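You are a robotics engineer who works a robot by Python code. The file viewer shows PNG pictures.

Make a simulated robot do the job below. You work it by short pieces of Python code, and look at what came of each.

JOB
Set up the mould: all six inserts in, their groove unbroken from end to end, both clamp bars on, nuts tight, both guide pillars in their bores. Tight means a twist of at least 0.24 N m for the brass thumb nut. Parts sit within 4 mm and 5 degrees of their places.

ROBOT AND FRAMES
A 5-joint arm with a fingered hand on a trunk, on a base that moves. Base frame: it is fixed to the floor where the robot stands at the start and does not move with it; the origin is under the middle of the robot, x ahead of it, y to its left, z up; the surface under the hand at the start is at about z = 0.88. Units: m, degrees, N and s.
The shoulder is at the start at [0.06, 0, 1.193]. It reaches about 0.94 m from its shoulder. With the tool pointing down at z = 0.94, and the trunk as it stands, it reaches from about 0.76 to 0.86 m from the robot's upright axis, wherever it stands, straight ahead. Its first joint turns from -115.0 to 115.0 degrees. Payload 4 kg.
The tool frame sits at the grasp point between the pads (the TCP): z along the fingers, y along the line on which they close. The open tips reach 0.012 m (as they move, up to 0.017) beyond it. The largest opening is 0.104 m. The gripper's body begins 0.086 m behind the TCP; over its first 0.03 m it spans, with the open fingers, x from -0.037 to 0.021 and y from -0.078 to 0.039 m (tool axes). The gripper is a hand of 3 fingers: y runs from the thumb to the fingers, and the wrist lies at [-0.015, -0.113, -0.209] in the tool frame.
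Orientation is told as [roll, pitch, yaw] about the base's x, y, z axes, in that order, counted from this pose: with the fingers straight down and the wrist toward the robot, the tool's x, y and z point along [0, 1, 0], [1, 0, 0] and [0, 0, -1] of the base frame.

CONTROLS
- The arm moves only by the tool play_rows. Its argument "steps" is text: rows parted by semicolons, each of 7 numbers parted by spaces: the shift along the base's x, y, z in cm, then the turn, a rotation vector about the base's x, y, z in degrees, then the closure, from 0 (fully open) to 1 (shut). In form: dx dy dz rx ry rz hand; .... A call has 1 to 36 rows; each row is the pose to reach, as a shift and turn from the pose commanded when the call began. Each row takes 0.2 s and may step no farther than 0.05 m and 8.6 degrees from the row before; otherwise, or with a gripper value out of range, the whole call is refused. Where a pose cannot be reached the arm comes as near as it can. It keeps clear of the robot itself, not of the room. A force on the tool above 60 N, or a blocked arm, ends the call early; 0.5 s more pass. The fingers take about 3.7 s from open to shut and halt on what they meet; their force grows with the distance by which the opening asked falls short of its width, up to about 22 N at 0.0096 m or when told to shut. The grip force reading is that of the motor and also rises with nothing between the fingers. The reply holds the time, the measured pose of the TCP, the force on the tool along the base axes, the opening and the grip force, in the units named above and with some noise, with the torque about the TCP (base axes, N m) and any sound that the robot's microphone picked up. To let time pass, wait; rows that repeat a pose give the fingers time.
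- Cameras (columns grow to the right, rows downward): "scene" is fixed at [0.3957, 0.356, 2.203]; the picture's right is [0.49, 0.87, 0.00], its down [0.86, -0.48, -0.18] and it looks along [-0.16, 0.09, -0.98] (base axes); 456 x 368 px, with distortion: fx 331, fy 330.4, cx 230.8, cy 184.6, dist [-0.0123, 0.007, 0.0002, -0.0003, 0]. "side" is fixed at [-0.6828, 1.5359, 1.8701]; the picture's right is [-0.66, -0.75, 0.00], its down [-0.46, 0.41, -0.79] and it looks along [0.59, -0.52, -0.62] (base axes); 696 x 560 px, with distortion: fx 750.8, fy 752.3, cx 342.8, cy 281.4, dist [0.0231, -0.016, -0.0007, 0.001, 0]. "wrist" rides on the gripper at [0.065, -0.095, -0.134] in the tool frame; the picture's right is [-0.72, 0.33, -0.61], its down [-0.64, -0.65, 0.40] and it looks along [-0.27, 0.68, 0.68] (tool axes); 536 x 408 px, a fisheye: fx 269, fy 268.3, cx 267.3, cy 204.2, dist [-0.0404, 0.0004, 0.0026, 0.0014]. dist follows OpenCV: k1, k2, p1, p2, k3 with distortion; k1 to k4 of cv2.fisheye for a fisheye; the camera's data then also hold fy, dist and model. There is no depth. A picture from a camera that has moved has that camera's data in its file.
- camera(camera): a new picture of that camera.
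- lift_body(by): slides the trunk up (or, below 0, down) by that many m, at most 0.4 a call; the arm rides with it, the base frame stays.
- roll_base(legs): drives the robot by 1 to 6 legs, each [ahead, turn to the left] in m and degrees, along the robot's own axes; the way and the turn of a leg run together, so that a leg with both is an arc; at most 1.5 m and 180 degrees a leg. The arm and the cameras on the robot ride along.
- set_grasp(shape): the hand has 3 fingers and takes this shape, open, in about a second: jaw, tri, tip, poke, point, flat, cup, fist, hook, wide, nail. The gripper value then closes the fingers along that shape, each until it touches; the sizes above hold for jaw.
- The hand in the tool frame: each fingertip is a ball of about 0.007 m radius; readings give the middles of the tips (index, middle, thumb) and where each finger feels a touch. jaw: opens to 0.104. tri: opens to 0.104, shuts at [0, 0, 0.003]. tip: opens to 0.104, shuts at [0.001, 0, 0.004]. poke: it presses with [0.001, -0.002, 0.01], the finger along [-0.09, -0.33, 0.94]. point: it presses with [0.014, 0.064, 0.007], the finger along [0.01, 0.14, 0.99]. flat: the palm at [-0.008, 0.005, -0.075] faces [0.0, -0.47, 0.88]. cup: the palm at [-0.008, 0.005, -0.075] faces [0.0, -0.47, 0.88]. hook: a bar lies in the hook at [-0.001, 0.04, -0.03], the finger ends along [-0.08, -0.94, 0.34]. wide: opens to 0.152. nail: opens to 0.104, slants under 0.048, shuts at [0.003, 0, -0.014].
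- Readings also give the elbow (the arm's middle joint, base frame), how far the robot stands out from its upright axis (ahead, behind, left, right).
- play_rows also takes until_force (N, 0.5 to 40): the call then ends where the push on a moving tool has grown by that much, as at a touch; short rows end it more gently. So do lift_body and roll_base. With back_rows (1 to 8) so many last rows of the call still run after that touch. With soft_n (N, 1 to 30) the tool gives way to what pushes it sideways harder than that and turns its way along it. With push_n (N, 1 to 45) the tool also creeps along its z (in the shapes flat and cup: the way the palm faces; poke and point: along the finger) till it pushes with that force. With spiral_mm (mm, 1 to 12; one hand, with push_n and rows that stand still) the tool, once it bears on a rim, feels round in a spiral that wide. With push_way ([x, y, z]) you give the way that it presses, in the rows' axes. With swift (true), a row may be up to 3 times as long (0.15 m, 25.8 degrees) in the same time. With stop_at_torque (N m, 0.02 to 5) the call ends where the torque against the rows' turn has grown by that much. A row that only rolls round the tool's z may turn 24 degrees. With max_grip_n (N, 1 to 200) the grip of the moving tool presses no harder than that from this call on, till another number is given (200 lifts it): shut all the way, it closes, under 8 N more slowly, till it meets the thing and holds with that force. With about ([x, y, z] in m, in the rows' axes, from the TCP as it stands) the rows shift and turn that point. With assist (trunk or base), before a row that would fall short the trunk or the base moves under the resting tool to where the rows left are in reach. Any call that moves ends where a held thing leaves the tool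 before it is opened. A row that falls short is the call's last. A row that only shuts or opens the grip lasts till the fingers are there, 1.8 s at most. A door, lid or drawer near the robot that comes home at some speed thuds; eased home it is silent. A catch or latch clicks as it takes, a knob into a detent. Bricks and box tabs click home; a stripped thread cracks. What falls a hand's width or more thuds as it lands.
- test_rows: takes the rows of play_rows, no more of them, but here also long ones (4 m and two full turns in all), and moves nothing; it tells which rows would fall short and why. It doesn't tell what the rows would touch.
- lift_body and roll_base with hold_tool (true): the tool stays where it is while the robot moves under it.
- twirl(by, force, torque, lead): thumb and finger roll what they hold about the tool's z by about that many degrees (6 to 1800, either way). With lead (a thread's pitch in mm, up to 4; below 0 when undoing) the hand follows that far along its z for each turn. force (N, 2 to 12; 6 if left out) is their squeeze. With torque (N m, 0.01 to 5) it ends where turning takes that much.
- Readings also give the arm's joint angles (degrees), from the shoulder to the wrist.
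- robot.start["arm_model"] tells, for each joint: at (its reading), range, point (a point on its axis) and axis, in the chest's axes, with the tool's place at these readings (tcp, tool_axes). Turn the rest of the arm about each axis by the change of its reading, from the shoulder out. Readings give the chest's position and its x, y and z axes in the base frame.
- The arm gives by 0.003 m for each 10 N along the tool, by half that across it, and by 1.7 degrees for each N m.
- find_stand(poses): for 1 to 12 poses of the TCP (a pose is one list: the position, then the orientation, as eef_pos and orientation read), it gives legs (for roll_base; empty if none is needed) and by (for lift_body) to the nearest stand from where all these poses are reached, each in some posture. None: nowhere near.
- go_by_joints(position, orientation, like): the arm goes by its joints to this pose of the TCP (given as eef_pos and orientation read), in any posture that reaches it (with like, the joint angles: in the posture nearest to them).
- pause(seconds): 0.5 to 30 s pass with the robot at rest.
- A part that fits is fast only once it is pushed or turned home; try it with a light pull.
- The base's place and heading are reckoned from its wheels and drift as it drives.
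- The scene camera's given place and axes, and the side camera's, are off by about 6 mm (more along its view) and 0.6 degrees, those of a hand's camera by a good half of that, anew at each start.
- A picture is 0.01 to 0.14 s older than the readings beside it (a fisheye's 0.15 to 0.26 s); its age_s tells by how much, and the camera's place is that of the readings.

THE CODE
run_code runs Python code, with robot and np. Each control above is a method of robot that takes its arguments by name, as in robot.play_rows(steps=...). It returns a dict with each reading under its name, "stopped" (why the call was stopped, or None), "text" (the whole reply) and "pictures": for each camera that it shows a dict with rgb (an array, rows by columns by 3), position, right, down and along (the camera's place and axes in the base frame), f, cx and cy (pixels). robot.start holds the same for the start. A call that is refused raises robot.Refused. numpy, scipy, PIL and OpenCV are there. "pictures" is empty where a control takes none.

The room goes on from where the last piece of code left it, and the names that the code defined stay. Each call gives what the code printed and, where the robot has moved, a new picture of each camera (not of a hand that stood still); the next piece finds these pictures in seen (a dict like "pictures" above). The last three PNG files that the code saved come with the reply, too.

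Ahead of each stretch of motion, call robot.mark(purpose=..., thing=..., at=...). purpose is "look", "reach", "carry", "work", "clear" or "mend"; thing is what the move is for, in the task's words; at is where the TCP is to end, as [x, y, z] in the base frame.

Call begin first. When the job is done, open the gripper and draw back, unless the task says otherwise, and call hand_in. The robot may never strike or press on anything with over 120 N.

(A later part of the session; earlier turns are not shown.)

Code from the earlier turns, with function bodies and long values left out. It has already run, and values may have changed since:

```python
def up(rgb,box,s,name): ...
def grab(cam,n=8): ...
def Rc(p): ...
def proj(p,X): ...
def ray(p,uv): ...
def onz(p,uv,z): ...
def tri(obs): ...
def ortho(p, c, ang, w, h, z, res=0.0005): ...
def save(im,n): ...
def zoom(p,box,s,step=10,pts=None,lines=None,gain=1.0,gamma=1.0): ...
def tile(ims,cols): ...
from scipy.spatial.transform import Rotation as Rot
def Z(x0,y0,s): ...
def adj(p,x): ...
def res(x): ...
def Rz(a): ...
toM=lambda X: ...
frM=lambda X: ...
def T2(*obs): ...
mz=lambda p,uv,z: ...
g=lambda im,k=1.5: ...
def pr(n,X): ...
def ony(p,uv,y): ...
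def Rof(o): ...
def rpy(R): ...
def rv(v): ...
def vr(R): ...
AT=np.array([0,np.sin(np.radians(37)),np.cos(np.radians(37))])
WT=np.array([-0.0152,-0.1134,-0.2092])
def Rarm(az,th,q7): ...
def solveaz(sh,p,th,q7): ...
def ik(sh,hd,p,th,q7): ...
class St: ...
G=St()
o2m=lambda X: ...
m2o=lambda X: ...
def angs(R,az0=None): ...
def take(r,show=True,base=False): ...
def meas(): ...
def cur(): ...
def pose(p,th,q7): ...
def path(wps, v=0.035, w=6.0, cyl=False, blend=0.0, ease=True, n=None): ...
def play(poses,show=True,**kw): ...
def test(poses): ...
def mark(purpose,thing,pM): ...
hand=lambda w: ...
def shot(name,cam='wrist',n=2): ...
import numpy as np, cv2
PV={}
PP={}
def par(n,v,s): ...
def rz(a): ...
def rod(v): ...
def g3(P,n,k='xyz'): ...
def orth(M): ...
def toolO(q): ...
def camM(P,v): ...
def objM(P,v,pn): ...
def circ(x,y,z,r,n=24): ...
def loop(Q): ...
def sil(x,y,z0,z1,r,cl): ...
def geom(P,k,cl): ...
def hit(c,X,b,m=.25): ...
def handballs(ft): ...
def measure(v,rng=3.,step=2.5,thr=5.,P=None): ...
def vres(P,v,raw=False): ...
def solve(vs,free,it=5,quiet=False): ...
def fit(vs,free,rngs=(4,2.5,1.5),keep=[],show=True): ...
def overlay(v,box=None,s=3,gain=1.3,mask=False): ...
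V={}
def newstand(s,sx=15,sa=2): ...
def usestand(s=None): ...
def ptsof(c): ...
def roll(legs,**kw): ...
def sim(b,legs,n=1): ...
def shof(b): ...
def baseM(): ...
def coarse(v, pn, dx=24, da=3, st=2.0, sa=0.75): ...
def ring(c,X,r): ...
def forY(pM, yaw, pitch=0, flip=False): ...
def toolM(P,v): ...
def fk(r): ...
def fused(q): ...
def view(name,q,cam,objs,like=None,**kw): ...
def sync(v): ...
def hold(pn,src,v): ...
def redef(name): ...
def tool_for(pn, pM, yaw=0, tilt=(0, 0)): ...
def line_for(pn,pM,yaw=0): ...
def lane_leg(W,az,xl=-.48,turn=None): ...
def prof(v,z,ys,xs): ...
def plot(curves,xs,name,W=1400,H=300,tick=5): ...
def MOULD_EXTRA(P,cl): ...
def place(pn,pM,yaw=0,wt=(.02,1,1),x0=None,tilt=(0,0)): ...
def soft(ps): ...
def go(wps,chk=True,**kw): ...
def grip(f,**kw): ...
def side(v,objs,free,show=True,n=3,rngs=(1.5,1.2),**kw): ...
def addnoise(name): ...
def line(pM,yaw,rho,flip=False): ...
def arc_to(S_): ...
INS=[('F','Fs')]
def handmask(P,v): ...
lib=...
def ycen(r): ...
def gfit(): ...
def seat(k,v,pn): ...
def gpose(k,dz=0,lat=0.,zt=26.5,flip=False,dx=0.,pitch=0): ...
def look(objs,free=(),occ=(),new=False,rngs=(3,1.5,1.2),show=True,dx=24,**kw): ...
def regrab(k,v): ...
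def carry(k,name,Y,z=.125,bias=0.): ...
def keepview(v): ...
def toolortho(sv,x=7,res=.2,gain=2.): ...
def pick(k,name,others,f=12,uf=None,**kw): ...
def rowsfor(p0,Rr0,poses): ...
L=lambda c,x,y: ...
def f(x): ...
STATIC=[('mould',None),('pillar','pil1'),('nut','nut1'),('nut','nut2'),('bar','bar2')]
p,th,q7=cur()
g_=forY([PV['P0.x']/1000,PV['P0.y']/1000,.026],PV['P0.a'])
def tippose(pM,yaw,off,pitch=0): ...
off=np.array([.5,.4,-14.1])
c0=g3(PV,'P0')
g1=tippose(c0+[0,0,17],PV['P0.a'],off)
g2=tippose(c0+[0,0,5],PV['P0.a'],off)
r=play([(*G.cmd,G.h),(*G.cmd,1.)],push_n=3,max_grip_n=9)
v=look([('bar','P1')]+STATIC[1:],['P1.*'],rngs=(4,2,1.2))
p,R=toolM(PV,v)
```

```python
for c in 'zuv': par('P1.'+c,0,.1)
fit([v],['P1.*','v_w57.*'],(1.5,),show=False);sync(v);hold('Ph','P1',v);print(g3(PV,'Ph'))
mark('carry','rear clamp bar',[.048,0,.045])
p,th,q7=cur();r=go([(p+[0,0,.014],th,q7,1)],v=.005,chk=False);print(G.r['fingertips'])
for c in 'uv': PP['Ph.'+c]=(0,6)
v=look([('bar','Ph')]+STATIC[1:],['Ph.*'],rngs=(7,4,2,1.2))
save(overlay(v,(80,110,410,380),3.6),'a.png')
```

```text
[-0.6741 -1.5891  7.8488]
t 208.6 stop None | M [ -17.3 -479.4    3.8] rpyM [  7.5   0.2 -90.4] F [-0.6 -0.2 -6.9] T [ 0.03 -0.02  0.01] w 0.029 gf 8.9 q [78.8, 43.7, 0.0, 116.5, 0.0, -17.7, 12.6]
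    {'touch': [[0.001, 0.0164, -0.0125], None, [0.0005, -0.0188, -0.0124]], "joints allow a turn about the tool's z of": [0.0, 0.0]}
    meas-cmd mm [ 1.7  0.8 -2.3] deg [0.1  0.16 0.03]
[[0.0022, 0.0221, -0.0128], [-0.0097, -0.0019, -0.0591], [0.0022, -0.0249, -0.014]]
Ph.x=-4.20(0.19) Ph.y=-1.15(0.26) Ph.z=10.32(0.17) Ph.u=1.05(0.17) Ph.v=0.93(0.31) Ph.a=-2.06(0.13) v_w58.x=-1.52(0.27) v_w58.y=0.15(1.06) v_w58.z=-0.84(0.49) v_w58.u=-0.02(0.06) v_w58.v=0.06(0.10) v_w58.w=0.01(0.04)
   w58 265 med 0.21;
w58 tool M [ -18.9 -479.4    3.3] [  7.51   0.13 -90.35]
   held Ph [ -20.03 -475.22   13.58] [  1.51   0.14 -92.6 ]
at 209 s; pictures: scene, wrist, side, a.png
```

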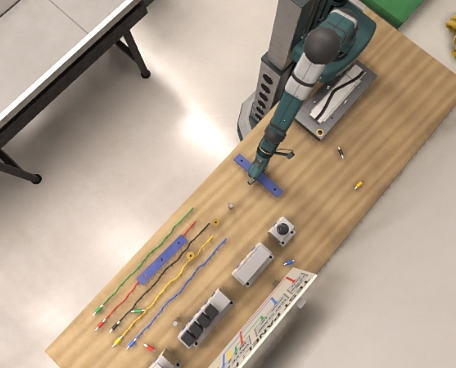

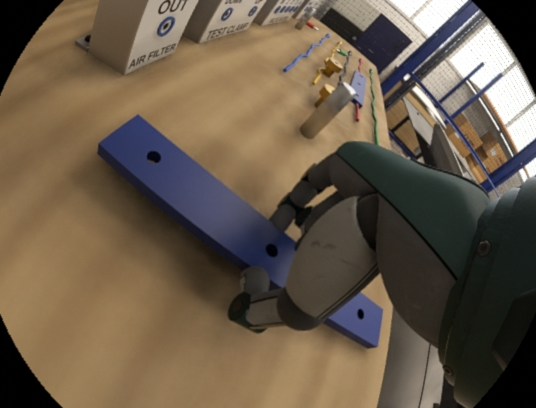

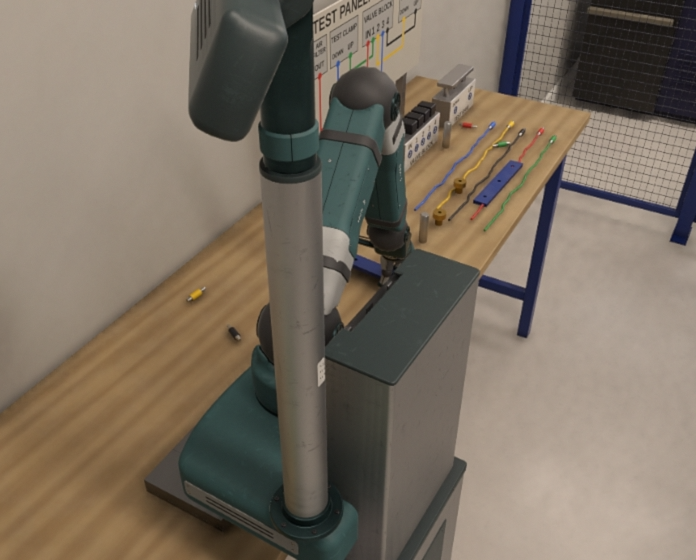

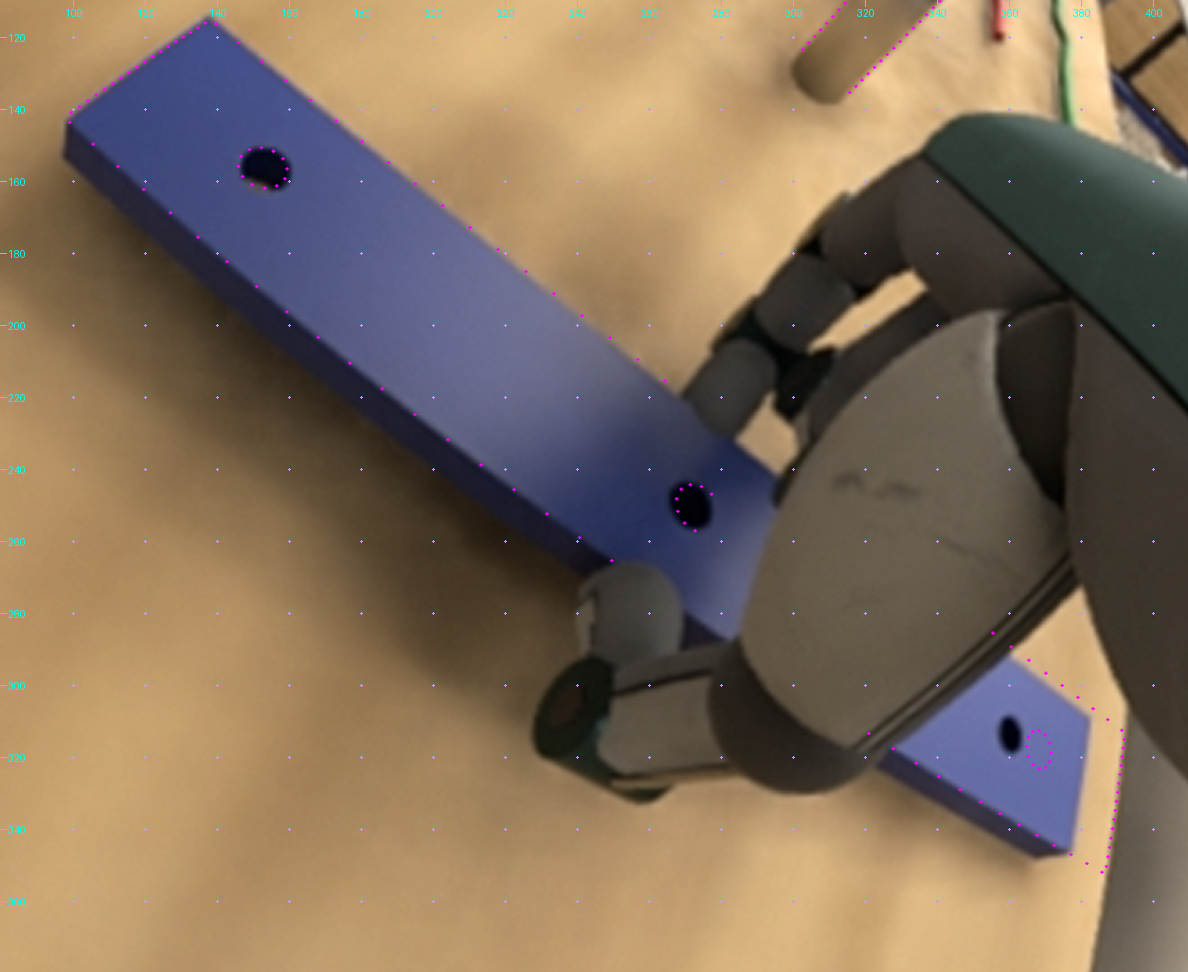

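```python
def holes(v,pn,rad=22):
    im=v['pic']['avg'];blue=((im[...,2]>im[...,0]*1.12+4)&(im[...,2]>45)).astype(np.uint8)
    n,lab,st,ce=cv2.connectedComponentsWithStats(1-blue,connectivity=4);c=camM(PV,v);p,R=objM(PV,v,pn);out=[]
    cand=[ce[i] for i in range(1,n) if 12<st[i,4]<260]
    for y in(-90,0,90):
        q=proj(c,p+R@[0,y,8]);d=[np.linalg.norm(x-q) for x in cand]
        if d and min(d)<rad: out.append(((pn,(0,y,8)),cand[int(np.argmin(d))]))
    return out
def barfit(v,pn,extra=()):
    v['pts']=holes(v,pn);print(len(v['pts']),'holes');m=v.get('meas',[]);v['meas']=[x for x in m if x[1]!=pn];v['ps']=2.
    solve([v],[pn+'.*'],8);v['ps']=.5;solve([v],[pn+'.*'],5);v['pts']=[]
    fit([v],[pn+'.*',f"v_{v['name']}.*"]+list(extra),(2.5,1.5,1.2));sync(v);p,R=objM(PV,v,pn);print('   bar',np.round(p,2),np.round(Rot.from_matrix(R).as_euler('xyz',degrees=True),2))
for c,x in zip('xyzuva',(-1.2,-1.6,6.8,0,0,0)): PV['Ph.'+c]=x
PP['Ph.x']=(-1.2,.5);PP['Ph.z']=(6.8,1)
barfit(v,'Ph');save(overlay(v,(80,110,410,380),3.6),'a.png')
p,R=toolM(PV,v);pb,Rb=objM(PV,v,'Ph');print((p+np.array(G.r['fingertips'])*1000@R.T-pb)@Rb,[None if t is None else (p+R@np.array(t)*1000-pb)@Rb for t in G.r['touch']])
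```

```text
3 holes
Ph.x=-0.96(0.10) Ph.y=-1.14(0.11) Ph.z=5.48(0.10) Ph.u=3.93(0.09) Ph.v=0.16(0.23) Ph.a=-0.23(0.08) v_w58.x=-1.59(0.27) v_w58.y=-0.33(1.05) v_w58.z=-1.68(0.42) v_w58.u=-0.11(0.05) v_w58.v=0.06(0.10) v_w58.w=0.01(0.04)
   w58 294 med 0.1;
   bar [ -20.14 -478.92    7.91] [  3.77   0.19 -90.75]
[[ 23.0344   2.2847   7.4169]
 [ -0.9505 -12.7834  52.7929]
 [-23.9662   1.8691   8.5187]] [array([17.3438,  1.0659,  7.0276]), None, array([-17.8514,   0.321 ,   6.8236])]
at 209 s; pictures: a.png
```

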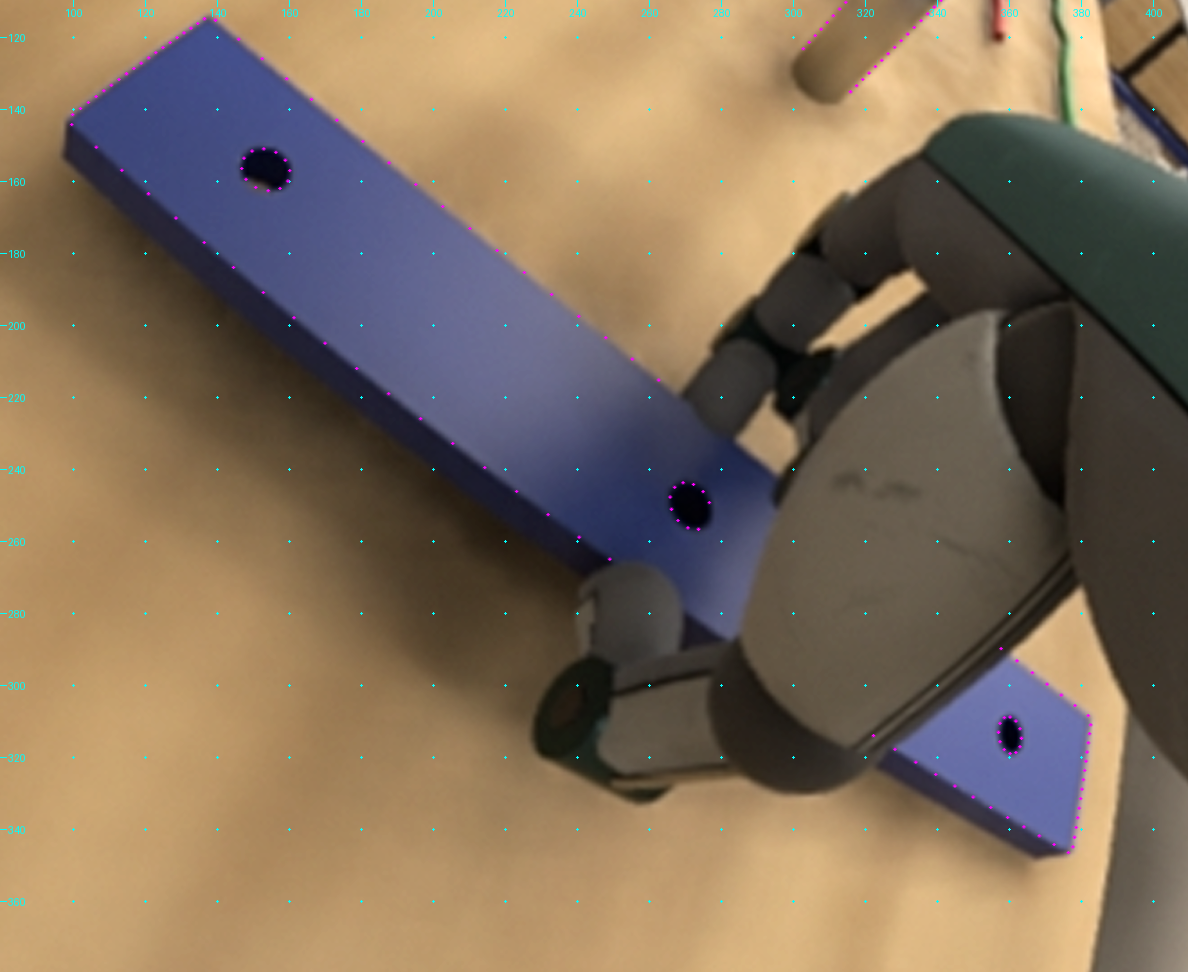

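```python
def barlook(pn,others,occ=(),**kw):
    v=look([('bar',pn)]+others,[],occ=occ,show=False,**kw);barfit(v,pn)
    p,R=toolM(PV,v);pb,Rb=objM(PV,v,pn);print('   tips in bar',np.round((p+np.array(G.r['fingertips'])*1000@R.T-pb)@Rb,1).tolist(),'touch',[None if t is None else np.round((p+R@np.array(t)*1000-pb)@Rb,1).tolist() for t in G.r.get('touch',[])]);return v
r=take(robot.pause(seconds=2));print(G.r['fingertips'])
v=barlook('Ph',STATIC[1:])
save(tile([zoom(V[n]['pic'],(215,190,315,340),6,gain=1.8) for n in('w57',v['name'])],2),'a.png')
```

```text
t 210.6 stop None | M [ -17.3 -479.8    3.8] rpyM [  7.7   0.1 -90.3] F [ 0.9 -0.1 -6.2] T [-0.03 -0.01  0.  ] w 0.029 gf 8.9 q [78.8, 43.7, 0.0, 116.4, 0.0, -17.8, 12.6]
    {'mean force': [0.27, -0.04, -6.56], 'touch': [[0.0014, 0.0168, -0.0118], None, [0.0015, -0.0193, -0.0126]]}
[[0.0022, 0.0221, -0.0128], [-0.0097, -0.0019, -0.0591], [0.0022, -0.0249, -0.014]]
w59 tool M [ -18.9 -481.     3.4] [  7.6   -0.02 -90.37]
   held Ph [ -20.03 -480.02    8.9 ] [  3.11  -2.96 -90.74]
3 holes
Ph.x=-1.02(0.10) Ph.y=-1.09(0.11) Ph.z=5.50(0.10) Ph.u=4.71(0.09) Ph.v=0.25(0.23) Ph.a=-0.25(0.08) v_w59.x=-1.59(0.27) v_w59.y=-0.43(1.05) v_w59.z=-0.75(0.41) v_w59.u=-0.06(0.05) v_w59.v=0.06(0.10) v_w59.w=-0.04(0.05)
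   w59 292 med 0.09;
   bar [ -19.97 -479.86    8.9 ] [  4.63   0.21 -90.79]
   tips in bar [[23.1, 2.3, 7.4], [-1.0, -12.1, 52.9], [-23.9, 1.9, 8.4]] touch [[17.8, 1.6, 6.4], None, [-18.3, 1.3, 7.0]]
at 211 s; pictures: scene, wrist, side, a.png
```

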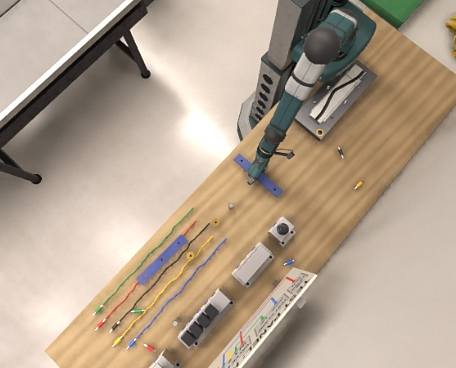

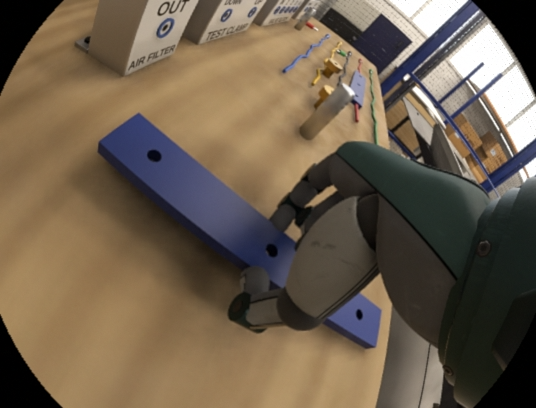

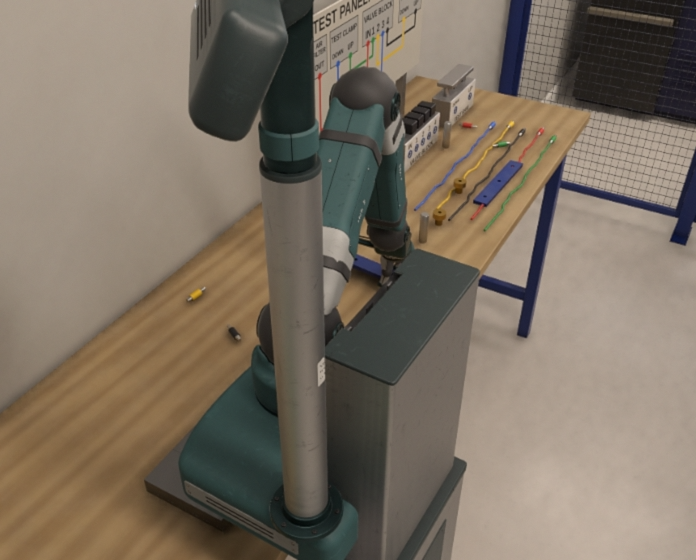

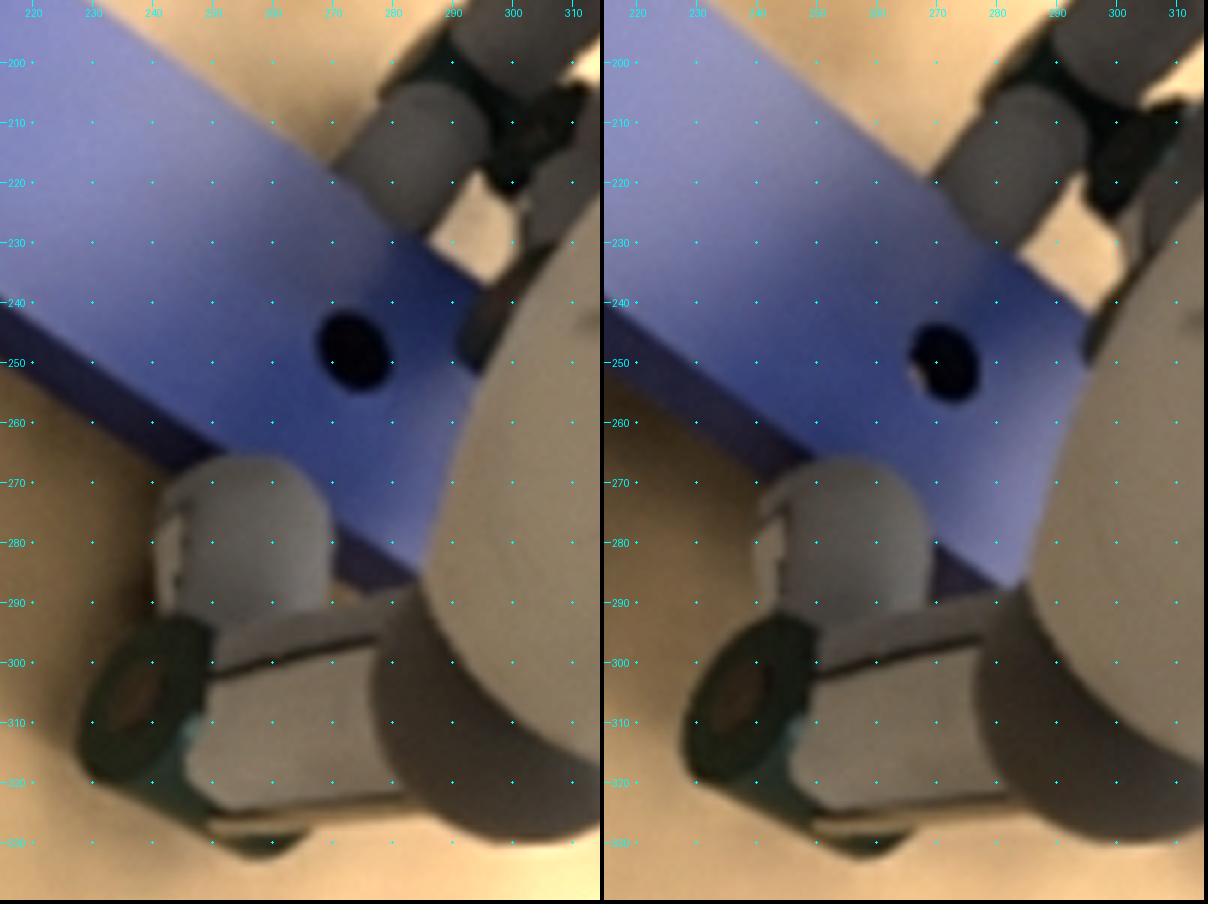

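```python
p,th,q7=cur();r=go([(p+[0,0,.016],th,q7,1)],v=.004,chk=False);print(G.r['fingertips'])
PV['Ph.u']=8;PP['Ph.u']=(8,8)
v=barlook('Ph',STATIC[1:])
save(overlay(v,(80,80,410,380),3.6),'a.png')
```

```text
t 212.4 stop None | M [ -19.3 -480.1   21. ] rpyM [  7.6   0.1 -90.4] F [ 0.8 -0.2 -6.1] T [ 0.01 -0.06 -0.01] w 0.029 gf 8.5 q [78.9, 41.1, 0.0, 117.2, 0.0, -15.9, 12.6]
    {'touch': [[0.0014, 0.017, -0.0125], None, [0.0009, -0.0188, -0.0133]], "joints allow a turn about the tool's z of": [0.0, 0.0]}
    meas-cmd mm [-0.6  0.7  1.6] deg [ 0.12  0.04 -0.03]
[[0.0022, 0.0221, -0.0128], [-0.0097, -0.0019, -0.0591], [0.0022, -0.0249, -0.014]]
w60 tool M [ -18.9 -481.7   19.9] [  7.59  -0.02 -90.36]
   held Ph [ -19.96 -480.64   25.4 ] [  6.37  -6.09 -90.63]
3 holes
Ph.x=-0.99(0.10) Ph.y=-0.98(0.11) Ph.z=5.45(0.10) Ph.u=4.95(0.09) Ph.v=0.22(0.23) Ph.a=-0.29(0.08) v_w60.x=-0.47(0.25) v_w60.y=-0.97(1.05) v_w60.z=-1.24(0.47) v_w60.u=-0.05(0.05) v_w60.v=0.03(0.10) v_w60.w=0.04(0.04)
   w60 295 med 0.09;
   bar [ -19.85 -480.61   25.37] [  4.87   0.2  -90.81]
   tips in bar [[23.1, 2.3, 7.5], [-1.0, -12.0, 53.1], [-23.9, 1.8, 8.5]] touch [[18.0, 1.5, 7.1], None, [-17.8, 0.6, 7.8]]
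at 212 s; pictures: scene, wrist, side, a.png
```

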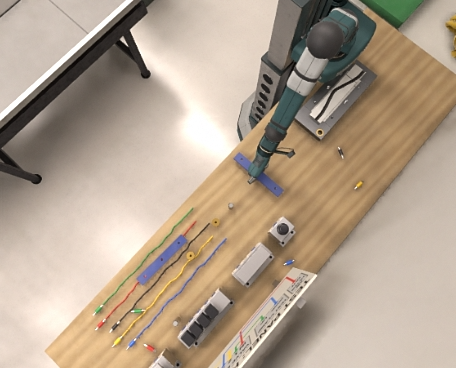

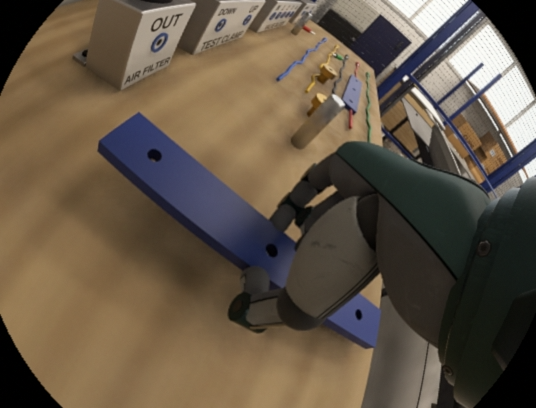

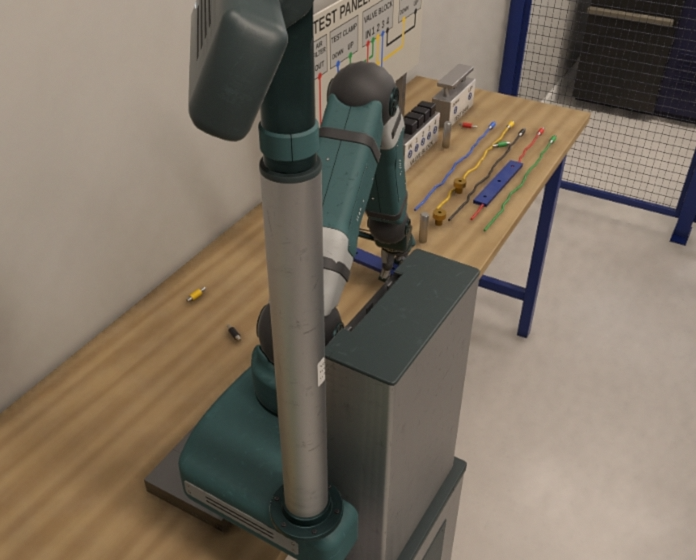

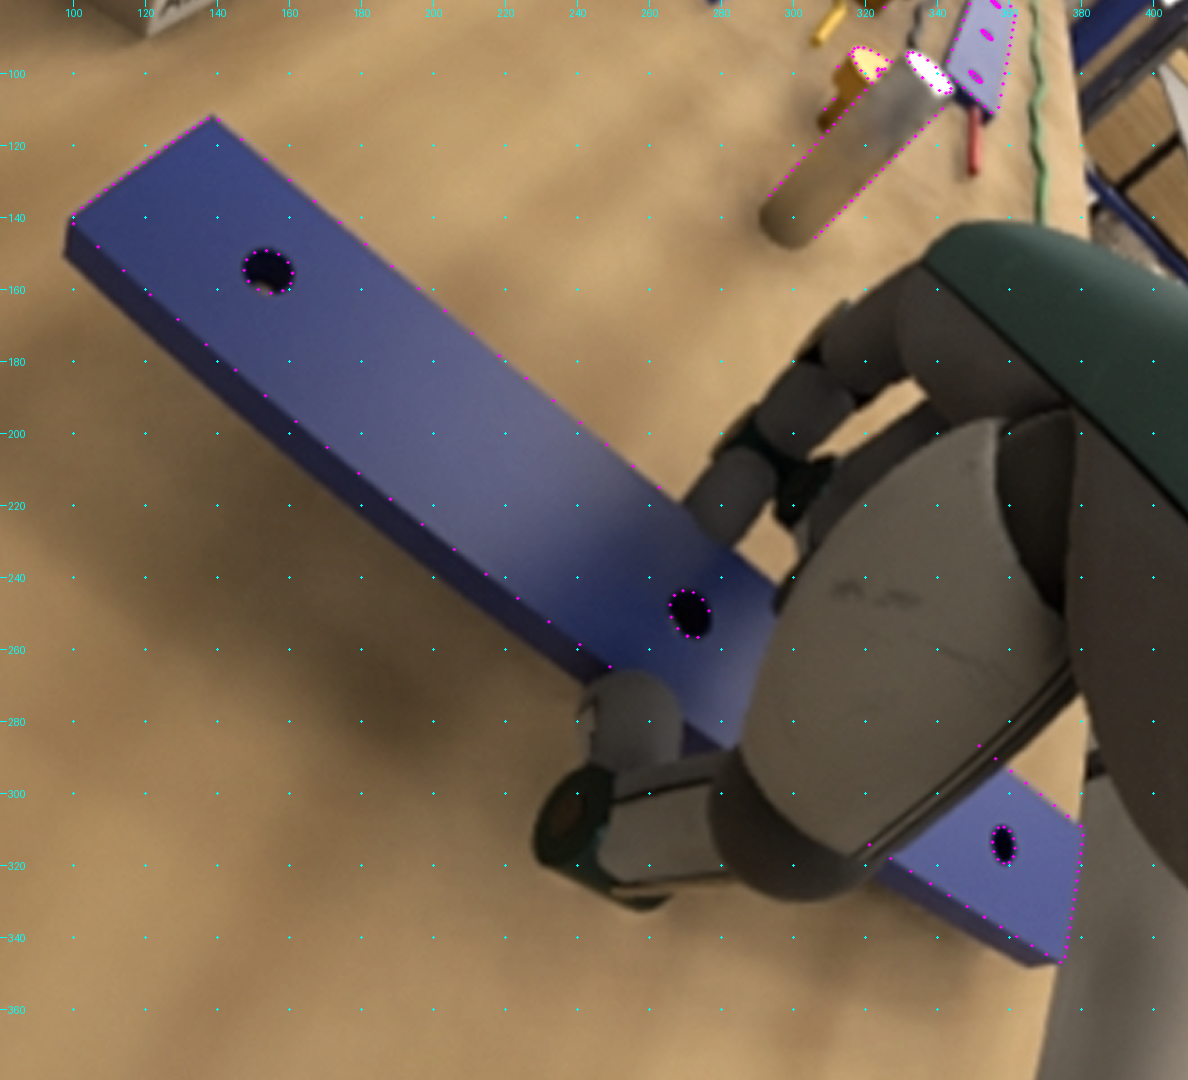

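```python
import inspect
print({k:round(v,2) for k,v in PV.items() if not k.startswith('v_') and not k.startswith('sw')})
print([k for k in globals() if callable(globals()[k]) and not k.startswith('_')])
print(baseM(), G.a, G.n, G.stand)
print(robot.start['arm_model'])
```

```text
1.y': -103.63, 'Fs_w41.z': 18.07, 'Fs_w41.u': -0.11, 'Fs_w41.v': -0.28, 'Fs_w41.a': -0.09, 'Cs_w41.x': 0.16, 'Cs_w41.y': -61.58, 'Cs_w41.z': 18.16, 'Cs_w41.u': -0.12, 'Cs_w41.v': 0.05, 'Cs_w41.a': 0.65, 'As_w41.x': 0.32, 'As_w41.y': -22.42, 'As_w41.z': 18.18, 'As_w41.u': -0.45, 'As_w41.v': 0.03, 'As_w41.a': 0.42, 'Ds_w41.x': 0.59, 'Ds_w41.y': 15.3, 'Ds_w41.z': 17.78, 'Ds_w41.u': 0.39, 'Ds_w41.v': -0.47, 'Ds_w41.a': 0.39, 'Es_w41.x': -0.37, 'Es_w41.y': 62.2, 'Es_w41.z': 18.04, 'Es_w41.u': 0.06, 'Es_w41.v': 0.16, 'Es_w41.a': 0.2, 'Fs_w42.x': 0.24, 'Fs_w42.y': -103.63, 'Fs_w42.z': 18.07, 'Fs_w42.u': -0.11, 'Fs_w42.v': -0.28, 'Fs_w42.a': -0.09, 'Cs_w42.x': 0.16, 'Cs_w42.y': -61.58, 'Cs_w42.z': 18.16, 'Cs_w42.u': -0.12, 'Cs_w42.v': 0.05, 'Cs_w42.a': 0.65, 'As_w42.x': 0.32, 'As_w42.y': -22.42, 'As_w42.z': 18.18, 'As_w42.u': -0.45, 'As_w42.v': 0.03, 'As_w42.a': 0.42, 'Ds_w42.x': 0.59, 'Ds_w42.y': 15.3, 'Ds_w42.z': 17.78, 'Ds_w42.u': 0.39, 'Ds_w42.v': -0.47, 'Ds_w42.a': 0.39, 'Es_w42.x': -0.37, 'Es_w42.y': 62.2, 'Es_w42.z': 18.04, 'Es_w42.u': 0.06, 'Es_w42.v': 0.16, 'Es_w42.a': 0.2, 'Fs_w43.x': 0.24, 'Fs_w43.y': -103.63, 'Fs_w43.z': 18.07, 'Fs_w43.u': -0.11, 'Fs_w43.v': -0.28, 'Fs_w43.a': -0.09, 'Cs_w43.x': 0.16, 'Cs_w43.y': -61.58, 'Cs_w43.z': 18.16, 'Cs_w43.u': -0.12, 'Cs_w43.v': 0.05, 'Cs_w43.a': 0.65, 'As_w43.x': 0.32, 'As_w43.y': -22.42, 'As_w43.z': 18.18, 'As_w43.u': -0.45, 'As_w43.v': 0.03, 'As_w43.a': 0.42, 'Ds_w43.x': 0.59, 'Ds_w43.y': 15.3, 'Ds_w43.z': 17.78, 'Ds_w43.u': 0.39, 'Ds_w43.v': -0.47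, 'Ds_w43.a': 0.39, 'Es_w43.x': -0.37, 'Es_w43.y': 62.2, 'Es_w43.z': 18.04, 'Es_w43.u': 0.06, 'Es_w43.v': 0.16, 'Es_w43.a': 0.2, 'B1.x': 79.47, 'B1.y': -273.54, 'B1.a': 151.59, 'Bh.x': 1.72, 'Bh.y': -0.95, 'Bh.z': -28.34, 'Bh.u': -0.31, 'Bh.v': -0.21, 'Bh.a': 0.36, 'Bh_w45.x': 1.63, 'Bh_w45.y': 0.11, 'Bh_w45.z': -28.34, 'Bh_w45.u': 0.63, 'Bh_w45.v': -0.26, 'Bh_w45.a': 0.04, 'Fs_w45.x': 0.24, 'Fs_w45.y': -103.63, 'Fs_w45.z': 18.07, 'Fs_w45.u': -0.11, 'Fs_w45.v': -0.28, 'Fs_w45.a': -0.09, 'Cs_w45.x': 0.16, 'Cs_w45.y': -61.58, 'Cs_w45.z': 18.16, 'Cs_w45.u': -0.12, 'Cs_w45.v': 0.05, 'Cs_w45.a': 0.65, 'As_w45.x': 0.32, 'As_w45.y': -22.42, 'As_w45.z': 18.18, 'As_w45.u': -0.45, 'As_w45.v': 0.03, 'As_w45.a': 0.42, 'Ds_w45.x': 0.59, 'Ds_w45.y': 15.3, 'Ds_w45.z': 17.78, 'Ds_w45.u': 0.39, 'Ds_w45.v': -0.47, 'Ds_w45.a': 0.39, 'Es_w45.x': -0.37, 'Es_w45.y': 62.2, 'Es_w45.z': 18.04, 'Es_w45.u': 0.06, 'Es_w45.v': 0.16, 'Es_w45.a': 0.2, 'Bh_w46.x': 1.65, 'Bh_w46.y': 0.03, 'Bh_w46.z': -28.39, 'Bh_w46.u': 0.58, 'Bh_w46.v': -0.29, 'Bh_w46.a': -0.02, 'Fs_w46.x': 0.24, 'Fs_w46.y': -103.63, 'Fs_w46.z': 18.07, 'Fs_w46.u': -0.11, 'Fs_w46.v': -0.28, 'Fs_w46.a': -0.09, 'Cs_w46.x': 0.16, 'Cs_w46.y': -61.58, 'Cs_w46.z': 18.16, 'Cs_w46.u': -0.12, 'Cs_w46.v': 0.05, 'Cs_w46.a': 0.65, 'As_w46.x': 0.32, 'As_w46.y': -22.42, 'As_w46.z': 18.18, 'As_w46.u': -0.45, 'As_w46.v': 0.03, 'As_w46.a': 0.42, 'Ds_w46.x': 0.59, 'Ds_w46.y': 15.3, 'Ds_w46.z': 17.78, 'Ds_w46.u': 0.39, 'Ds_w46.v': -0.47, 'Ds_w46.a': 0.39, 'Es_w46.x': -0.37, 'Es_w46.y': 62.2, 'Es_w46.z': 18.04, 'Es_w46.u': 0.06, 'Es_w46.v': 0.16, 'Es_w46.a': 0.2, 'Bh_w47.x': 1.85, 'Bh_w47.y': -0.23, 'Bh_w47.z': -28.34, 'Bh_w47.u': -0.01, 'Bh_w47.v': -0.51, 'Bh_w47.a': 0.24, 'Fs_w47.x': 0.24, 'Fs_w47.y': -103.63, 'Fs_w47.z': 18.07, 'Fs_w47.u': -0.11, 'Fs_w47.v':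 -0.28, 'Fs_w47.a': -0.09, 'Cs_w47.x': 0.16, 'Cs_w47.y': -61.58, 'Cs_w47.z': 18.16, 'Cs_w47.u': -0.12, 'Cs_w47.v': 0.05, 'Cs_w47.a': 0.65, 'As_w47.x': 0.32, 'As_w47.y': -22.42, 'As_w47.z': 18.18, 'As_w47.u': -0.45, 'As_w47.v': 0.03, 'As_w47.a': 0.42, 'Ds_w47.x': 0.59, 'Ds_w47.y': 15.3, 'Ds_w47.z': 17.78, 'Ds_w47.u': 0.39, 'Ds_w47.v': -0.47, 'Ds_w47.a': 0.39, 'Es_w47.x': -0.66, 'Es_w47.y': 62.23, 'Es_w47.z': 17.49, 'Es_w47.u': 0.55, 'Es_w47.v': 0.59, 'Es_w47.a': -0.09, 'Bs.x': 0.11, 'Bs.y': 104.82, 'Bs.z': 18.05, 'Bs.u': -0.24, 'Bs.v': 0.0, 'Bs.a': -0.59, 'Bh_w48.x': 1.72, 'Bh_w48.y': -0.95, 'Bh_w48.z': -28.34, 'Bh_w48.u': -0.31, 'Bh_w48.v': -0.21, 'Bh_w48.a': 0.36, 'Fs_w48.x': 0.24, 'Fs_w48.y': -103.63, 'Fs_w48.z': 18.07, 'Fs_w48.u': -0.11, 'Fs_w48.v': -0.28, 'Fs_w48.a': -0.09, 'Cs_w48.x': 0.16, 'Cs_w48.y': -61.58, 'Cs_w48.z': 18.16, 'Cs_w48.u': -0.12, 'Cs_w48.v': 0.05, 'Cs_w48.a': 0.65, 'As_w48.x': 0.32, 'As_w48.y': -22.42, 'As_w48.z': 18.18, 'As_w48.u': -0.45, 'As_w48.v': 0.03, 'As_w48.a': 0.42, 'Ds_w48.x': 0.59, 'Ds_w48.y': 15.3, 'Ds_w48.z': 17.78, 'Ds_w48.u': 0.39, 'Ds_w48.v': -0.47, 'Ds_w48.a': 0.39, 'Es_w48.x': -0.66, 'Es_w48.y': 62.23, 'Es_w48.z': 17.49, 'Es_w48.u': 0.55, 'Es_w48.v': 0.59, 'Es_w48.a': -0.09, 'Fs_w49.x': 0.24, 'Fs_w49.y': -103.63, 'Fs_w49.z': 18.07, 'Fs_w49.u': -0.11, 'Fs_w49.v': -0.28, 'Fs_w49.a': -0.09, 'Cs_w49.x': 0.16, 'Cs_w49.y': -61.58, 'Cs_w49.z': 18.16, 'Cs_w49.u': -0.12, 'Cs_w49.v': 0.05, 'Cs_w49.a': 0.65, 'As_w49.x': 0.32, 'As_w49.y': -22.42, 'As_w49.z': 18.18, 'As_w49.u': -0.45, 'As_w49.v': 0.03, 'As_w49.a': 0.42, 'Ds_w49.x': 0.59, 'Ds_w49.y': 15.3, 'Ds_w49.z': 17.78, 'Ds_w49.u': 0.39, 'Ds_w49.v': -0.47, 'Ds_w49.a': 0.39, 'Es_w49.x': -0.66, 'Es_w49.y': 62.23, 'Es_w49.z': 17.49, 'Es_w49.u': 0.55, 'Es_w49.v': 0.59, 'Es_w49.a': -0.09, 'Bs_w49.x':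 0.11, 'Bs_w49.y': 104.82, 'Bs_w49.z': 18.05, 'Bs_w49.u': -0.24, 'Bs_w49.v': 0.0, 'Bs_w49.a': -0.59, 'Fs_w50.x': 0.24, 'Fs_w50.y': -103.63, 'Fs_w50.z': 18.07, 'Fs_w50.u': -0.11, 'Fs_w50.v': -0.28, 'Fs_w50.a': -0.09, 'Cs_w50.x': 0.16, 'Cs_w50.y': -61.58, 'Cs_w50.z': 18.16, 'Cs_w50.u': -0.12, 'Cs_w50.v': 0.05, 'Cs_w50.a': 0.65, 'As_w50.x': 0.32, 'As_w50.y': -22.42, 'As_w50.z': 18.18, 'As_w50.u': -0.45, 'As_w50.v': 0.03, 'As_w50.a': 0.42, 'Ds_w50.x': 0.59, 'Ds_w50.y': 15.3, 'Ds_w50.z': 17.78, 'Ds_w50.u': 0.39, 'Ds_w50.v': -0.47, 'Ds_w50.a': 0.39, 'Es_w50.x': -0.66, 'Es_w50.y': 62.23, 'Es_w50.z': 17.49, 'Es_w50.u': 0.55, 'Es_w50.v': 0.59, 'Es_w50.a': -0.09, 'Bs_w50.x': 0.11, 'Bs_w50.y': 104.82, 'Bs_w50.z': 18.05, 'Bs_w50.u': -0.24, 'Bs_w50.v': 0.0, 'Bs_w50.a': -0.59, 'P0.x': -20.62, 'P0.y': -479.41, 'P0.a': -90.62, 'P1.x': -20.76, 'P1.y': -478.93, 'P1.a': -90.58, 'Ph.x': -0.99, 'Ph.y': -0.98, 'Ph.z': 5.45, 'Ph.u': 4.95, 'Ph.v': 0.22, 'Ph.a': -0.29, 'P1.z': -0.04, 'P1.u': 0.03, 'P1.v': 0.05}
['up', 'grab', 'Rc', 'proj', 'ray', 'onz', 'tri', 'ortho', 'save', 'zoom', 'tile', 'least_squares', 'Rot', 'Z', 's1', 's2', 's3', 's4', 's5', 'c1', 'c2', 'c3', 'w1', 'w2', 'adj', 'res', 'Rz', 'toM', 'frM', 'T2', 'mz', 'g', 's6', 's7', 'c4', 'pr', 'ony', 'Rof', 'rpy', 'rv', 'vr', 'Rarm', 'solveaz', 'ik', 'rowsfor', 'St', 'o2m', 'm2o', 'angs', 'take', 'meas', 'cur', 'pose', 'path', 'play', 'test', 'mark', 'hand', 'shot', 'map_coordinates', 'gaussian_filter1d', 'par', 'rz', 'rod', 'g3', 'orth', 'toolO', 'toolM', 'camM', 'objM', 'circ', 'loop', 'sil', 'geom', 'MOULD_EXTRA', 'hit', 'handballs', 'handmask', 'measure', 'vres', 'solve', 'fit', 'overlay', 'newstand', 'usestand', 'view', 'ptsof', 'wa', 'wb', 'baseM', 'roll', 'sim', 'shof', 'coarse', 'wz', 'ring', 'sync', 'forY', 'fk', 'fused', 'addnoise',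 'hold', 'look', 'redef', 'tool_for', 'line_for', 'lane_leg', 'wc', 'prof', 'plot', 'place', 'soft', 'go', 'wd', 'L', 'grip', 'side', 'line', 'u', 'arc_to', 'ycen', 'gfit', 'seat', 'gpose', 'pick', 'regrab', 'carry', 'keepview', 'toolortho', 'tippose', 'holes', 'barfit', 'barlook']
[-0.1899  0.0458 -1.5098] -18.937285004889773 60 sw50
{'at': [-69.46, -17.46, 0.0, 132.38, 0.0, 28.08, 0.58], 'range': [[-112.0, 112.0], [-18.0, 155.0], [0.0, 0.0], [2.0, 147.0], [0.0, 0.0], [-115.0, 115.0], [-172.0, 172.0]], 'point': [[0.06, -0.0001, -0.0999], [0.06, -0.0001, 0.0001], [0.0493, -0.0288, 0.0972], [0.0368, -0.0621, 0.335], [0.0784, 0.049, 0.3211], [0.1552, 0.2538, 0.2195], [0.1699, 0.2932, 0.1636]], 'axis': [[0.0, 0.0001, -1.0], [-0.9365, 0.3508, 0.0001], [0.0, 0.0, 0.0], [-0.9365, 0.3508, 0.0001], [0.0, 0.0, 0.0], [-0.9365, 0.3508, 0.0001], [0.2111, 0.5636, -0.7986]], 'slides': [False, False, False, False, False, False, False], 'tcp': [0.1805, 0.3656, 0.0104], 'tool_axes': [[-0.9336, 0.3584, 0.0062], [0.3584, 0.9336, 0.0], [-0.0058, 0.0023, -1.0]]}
at 212 s; pictures: none, as the robot has not moved
```

```python
print({k:round(float(v),2) for k,v in PV.items() if '.' not in k})
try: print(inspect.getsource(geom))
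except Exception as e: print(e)
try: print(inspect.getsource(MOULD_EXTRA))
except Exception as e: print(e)
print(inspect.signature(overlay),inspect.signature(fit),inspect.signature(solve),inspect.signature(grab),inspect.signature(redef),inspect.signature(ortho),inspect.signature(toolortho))
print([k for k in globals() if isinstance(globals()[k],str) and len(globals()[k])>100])
print(WT,AT,INS,STATIC)
a=grab('side',2);b=grab('scene',2);c=grab('wrist',2)
save(a['rgb'],'a.png');save(tile([b['rgb'],c['rgb']],2),'b.png')
```

```text
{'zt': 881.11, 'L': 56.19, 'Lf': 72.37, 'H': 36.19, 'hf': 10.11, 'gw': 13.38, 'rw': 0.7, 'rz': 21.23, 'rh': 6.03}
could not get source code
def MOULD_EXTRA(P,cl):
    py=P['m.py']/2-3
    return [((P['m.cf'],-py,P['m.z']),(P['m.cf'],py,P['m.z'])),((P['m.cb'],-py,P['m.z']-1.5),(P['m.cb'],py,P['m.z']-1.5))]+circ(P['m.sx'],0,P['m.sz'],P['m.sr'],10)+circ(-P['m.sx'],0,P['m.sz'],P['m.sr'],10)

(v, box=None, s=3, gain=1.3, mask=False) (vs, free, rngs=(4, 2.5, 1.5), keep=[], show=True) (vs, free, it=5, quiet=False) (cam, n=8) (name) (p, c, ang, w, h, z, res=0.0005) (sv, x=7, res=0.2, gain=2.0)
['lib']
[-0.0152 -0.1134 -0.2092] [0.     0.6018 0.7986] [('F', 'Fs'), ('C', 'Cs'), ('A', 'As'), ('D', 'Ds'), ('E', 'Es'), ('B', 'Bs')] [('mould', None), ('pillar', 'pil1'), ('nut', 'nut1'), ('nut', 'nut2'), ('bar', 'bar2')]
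at 212 s; pictures: a.png, b.png
```

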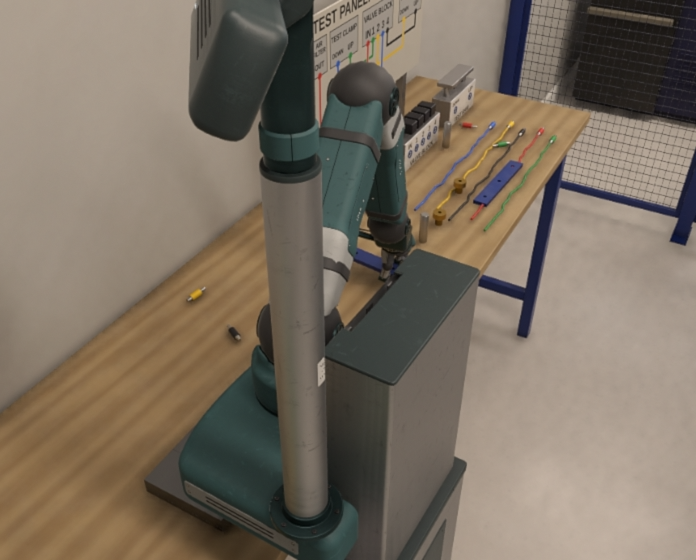

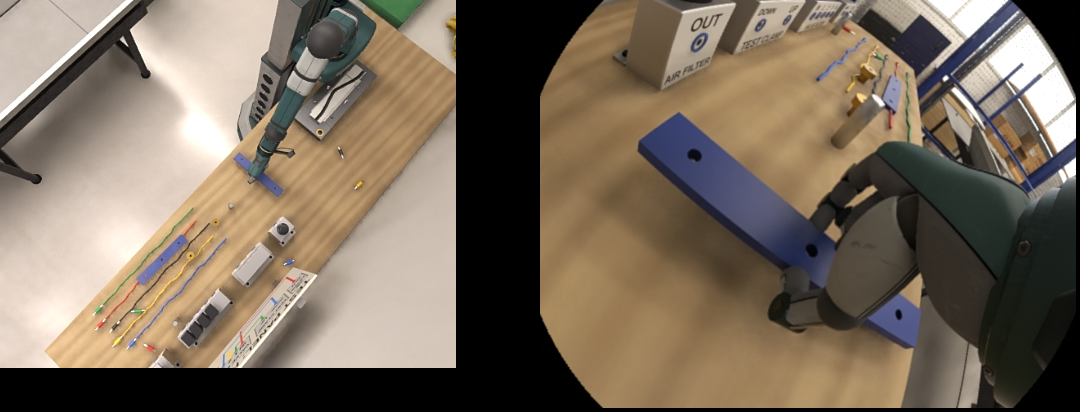

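```python
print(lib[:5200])
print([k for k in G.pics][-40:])
save(tile([zoom(G.pics[k],(0,0,536,408),1.6,step=0,gain=1.3) for k in ('w47','w48','w49','w50')],2),'a.png')
```

```text
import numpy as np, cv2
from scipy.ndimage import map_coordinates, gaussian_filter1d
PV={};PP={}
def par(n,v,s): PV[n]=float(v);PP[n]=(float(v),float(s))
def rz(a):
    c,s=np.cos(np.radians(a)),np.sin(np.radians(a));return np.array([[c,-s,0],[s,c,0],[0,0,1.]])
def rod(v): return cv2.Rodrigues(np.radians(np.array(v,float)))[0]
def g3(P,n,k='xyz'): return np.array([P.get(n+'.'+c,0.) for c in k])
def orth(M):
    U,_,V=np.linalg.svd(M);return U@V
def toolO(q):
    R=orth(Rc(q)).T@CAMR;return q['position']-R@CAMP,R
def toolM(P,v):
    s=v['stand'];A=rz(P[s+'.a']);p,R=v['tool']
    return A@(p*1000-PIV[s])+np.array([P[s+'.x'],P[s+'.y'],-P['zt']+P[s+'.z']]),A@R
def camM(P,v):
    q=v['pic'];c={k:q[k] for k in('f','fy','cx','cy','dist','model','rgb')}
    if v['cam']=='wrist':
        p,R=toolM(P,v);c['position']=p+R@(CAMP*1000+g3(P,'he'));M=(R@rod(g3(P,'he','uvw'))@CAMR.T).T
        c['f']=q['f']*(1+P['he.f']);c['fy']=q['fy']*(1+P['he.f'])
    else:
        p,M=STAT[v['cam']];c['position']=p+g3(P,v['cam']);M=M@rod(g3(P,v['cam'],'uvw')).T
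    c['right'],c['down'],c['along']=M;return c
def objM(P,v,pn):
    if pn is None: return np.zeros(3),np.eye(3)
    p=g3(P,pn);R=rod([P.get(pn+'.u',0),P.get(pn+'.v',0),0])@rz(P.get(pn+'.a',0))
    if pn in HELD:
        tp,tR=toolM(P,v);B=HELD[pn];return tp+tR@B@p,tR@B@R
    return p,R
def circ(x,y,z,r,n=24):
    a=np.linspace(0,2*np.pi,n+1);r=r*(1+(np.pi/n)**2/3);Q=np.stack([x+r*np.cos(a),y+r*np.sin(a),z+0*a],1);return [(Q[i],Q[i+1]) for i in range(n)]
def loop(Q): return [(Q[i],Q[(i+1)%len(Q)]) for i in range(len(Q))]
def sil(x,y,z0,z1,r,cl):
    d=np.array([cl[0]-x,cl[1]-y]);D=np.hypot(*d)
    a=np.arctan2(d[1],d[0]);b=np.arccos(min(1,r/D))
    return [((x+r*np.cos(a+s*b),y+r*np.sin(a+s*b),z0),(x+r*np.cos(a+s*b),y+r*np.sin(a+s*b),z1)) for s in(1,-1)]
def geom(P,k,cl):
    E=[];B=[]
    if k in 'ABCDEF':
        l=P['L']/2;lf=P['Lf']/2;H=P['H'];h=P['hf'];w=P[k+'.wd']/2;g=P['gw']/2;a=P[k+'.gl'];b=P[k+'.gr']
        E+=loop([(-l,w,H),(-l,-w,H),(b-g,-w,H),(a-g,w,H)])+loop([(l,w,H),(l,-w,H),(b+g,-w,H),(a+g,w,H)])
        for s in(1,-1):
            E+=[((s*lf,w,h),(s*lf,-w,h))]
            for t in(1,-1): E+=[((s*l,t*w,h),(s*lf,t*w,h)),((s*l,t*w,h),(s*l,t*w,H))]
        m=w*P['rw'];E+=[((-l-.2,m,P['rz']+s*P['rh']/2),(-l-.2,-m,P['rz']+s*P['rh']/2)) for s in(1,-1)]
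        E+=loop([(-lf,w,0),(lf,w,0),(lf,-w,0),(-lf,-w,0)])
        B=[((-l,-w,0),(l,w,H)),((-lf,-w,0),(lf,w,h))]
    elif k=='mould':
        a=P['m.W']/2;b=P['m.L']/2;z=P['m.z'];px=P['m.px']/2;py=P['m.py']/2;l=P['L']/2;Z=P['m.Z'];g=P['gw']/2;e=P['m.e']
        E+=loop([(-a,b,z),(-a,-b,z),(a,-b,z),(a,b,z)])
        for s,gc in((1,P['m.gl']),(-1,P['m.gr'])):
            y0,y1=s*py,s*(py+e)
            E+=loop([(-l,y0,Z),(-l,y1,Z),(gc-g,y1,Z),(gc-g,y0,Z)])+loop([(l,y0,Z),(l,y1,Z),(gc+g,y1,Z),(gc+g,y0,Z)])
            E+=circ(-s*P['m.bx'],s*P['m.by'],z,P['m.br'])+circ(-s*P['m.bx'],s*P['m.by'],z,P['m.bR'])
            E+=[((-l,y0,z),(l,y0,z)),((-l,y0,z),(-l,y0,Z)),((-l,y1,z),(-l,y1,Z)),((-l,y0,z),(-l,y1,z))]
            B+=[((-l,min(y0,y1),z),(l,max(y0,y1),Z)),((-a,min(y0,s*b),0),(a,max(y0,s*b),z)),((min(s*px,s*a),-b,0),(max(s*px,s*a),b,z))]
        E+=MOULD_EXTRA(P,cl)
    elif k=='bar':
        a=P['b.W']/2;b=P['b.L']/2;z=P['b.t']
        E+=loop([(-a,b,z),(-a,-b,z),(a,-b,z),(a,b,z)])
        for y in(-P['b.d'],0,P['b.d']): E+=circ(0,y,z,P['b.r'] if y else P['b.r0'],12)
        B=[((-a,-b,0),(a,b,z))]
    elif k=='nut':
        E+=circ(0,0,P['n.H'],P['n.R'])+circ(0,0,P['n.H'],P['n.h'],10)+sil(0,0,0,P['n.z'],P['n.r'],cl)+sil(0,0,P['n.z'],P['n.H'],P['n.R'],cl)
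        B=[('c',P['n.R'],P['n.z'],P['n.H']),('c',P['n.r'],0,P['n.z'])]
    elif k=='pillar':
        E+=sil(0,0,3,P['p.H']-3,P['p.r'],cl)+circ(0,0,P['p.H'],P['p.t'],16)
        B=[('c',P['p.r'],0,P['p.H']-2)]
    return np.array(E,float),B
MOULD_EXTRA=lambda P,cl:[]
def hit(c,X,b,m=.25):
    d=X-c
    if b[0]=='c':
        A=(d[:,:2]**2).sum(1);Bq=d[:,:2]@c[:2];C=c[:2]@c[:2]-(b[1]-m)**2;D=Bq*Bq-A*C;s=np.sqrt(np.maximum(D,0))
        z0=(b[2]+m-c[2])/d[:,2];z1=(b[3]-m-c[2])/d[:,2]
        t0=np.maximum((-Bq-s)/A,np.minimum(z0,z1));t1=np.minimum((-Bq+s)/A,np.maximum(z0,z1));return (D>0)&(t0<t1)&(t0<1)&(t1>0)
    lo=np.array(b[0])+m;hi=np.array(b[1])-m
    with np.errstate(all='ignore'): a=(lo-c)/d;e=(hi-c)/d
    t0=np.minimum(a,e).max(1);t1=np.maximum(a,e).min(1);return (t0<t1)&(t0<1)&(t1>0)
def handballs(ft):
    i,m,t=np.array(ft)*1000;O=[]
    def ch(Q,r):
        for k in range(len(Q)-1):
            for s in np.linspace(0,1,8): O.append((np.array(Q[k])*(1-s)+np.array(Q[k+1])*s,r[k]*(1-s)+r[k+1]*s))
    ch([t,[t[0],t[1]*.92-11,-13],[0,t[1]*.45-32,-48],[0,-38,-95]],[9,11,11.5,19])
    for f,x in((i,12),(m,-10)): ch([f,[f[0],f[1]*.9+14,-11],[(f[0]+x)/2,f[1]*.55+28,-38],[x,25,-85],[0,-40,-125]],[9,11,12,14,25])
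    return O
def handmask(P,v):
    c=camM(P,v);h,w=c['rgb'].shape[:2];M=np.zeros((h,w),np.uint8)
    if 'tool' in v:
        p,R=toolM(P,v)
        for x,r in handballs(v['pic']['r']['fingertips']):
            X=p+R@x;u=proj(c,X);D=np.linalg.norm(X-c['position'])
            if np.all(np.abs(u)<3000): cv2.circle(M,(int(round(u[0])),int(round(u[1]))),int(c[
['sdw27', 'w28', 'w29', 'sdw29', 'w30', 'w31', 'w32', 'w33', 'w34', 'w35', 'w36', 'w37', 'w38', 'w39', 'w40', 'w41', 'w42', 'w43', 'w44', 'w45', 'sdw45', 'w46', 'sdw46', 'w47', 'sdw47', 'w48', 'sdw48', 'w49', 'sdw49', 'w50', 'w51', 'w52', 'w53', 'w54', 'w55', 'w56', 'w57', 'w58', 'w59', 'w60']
at 212 s; pictures: a.png
```

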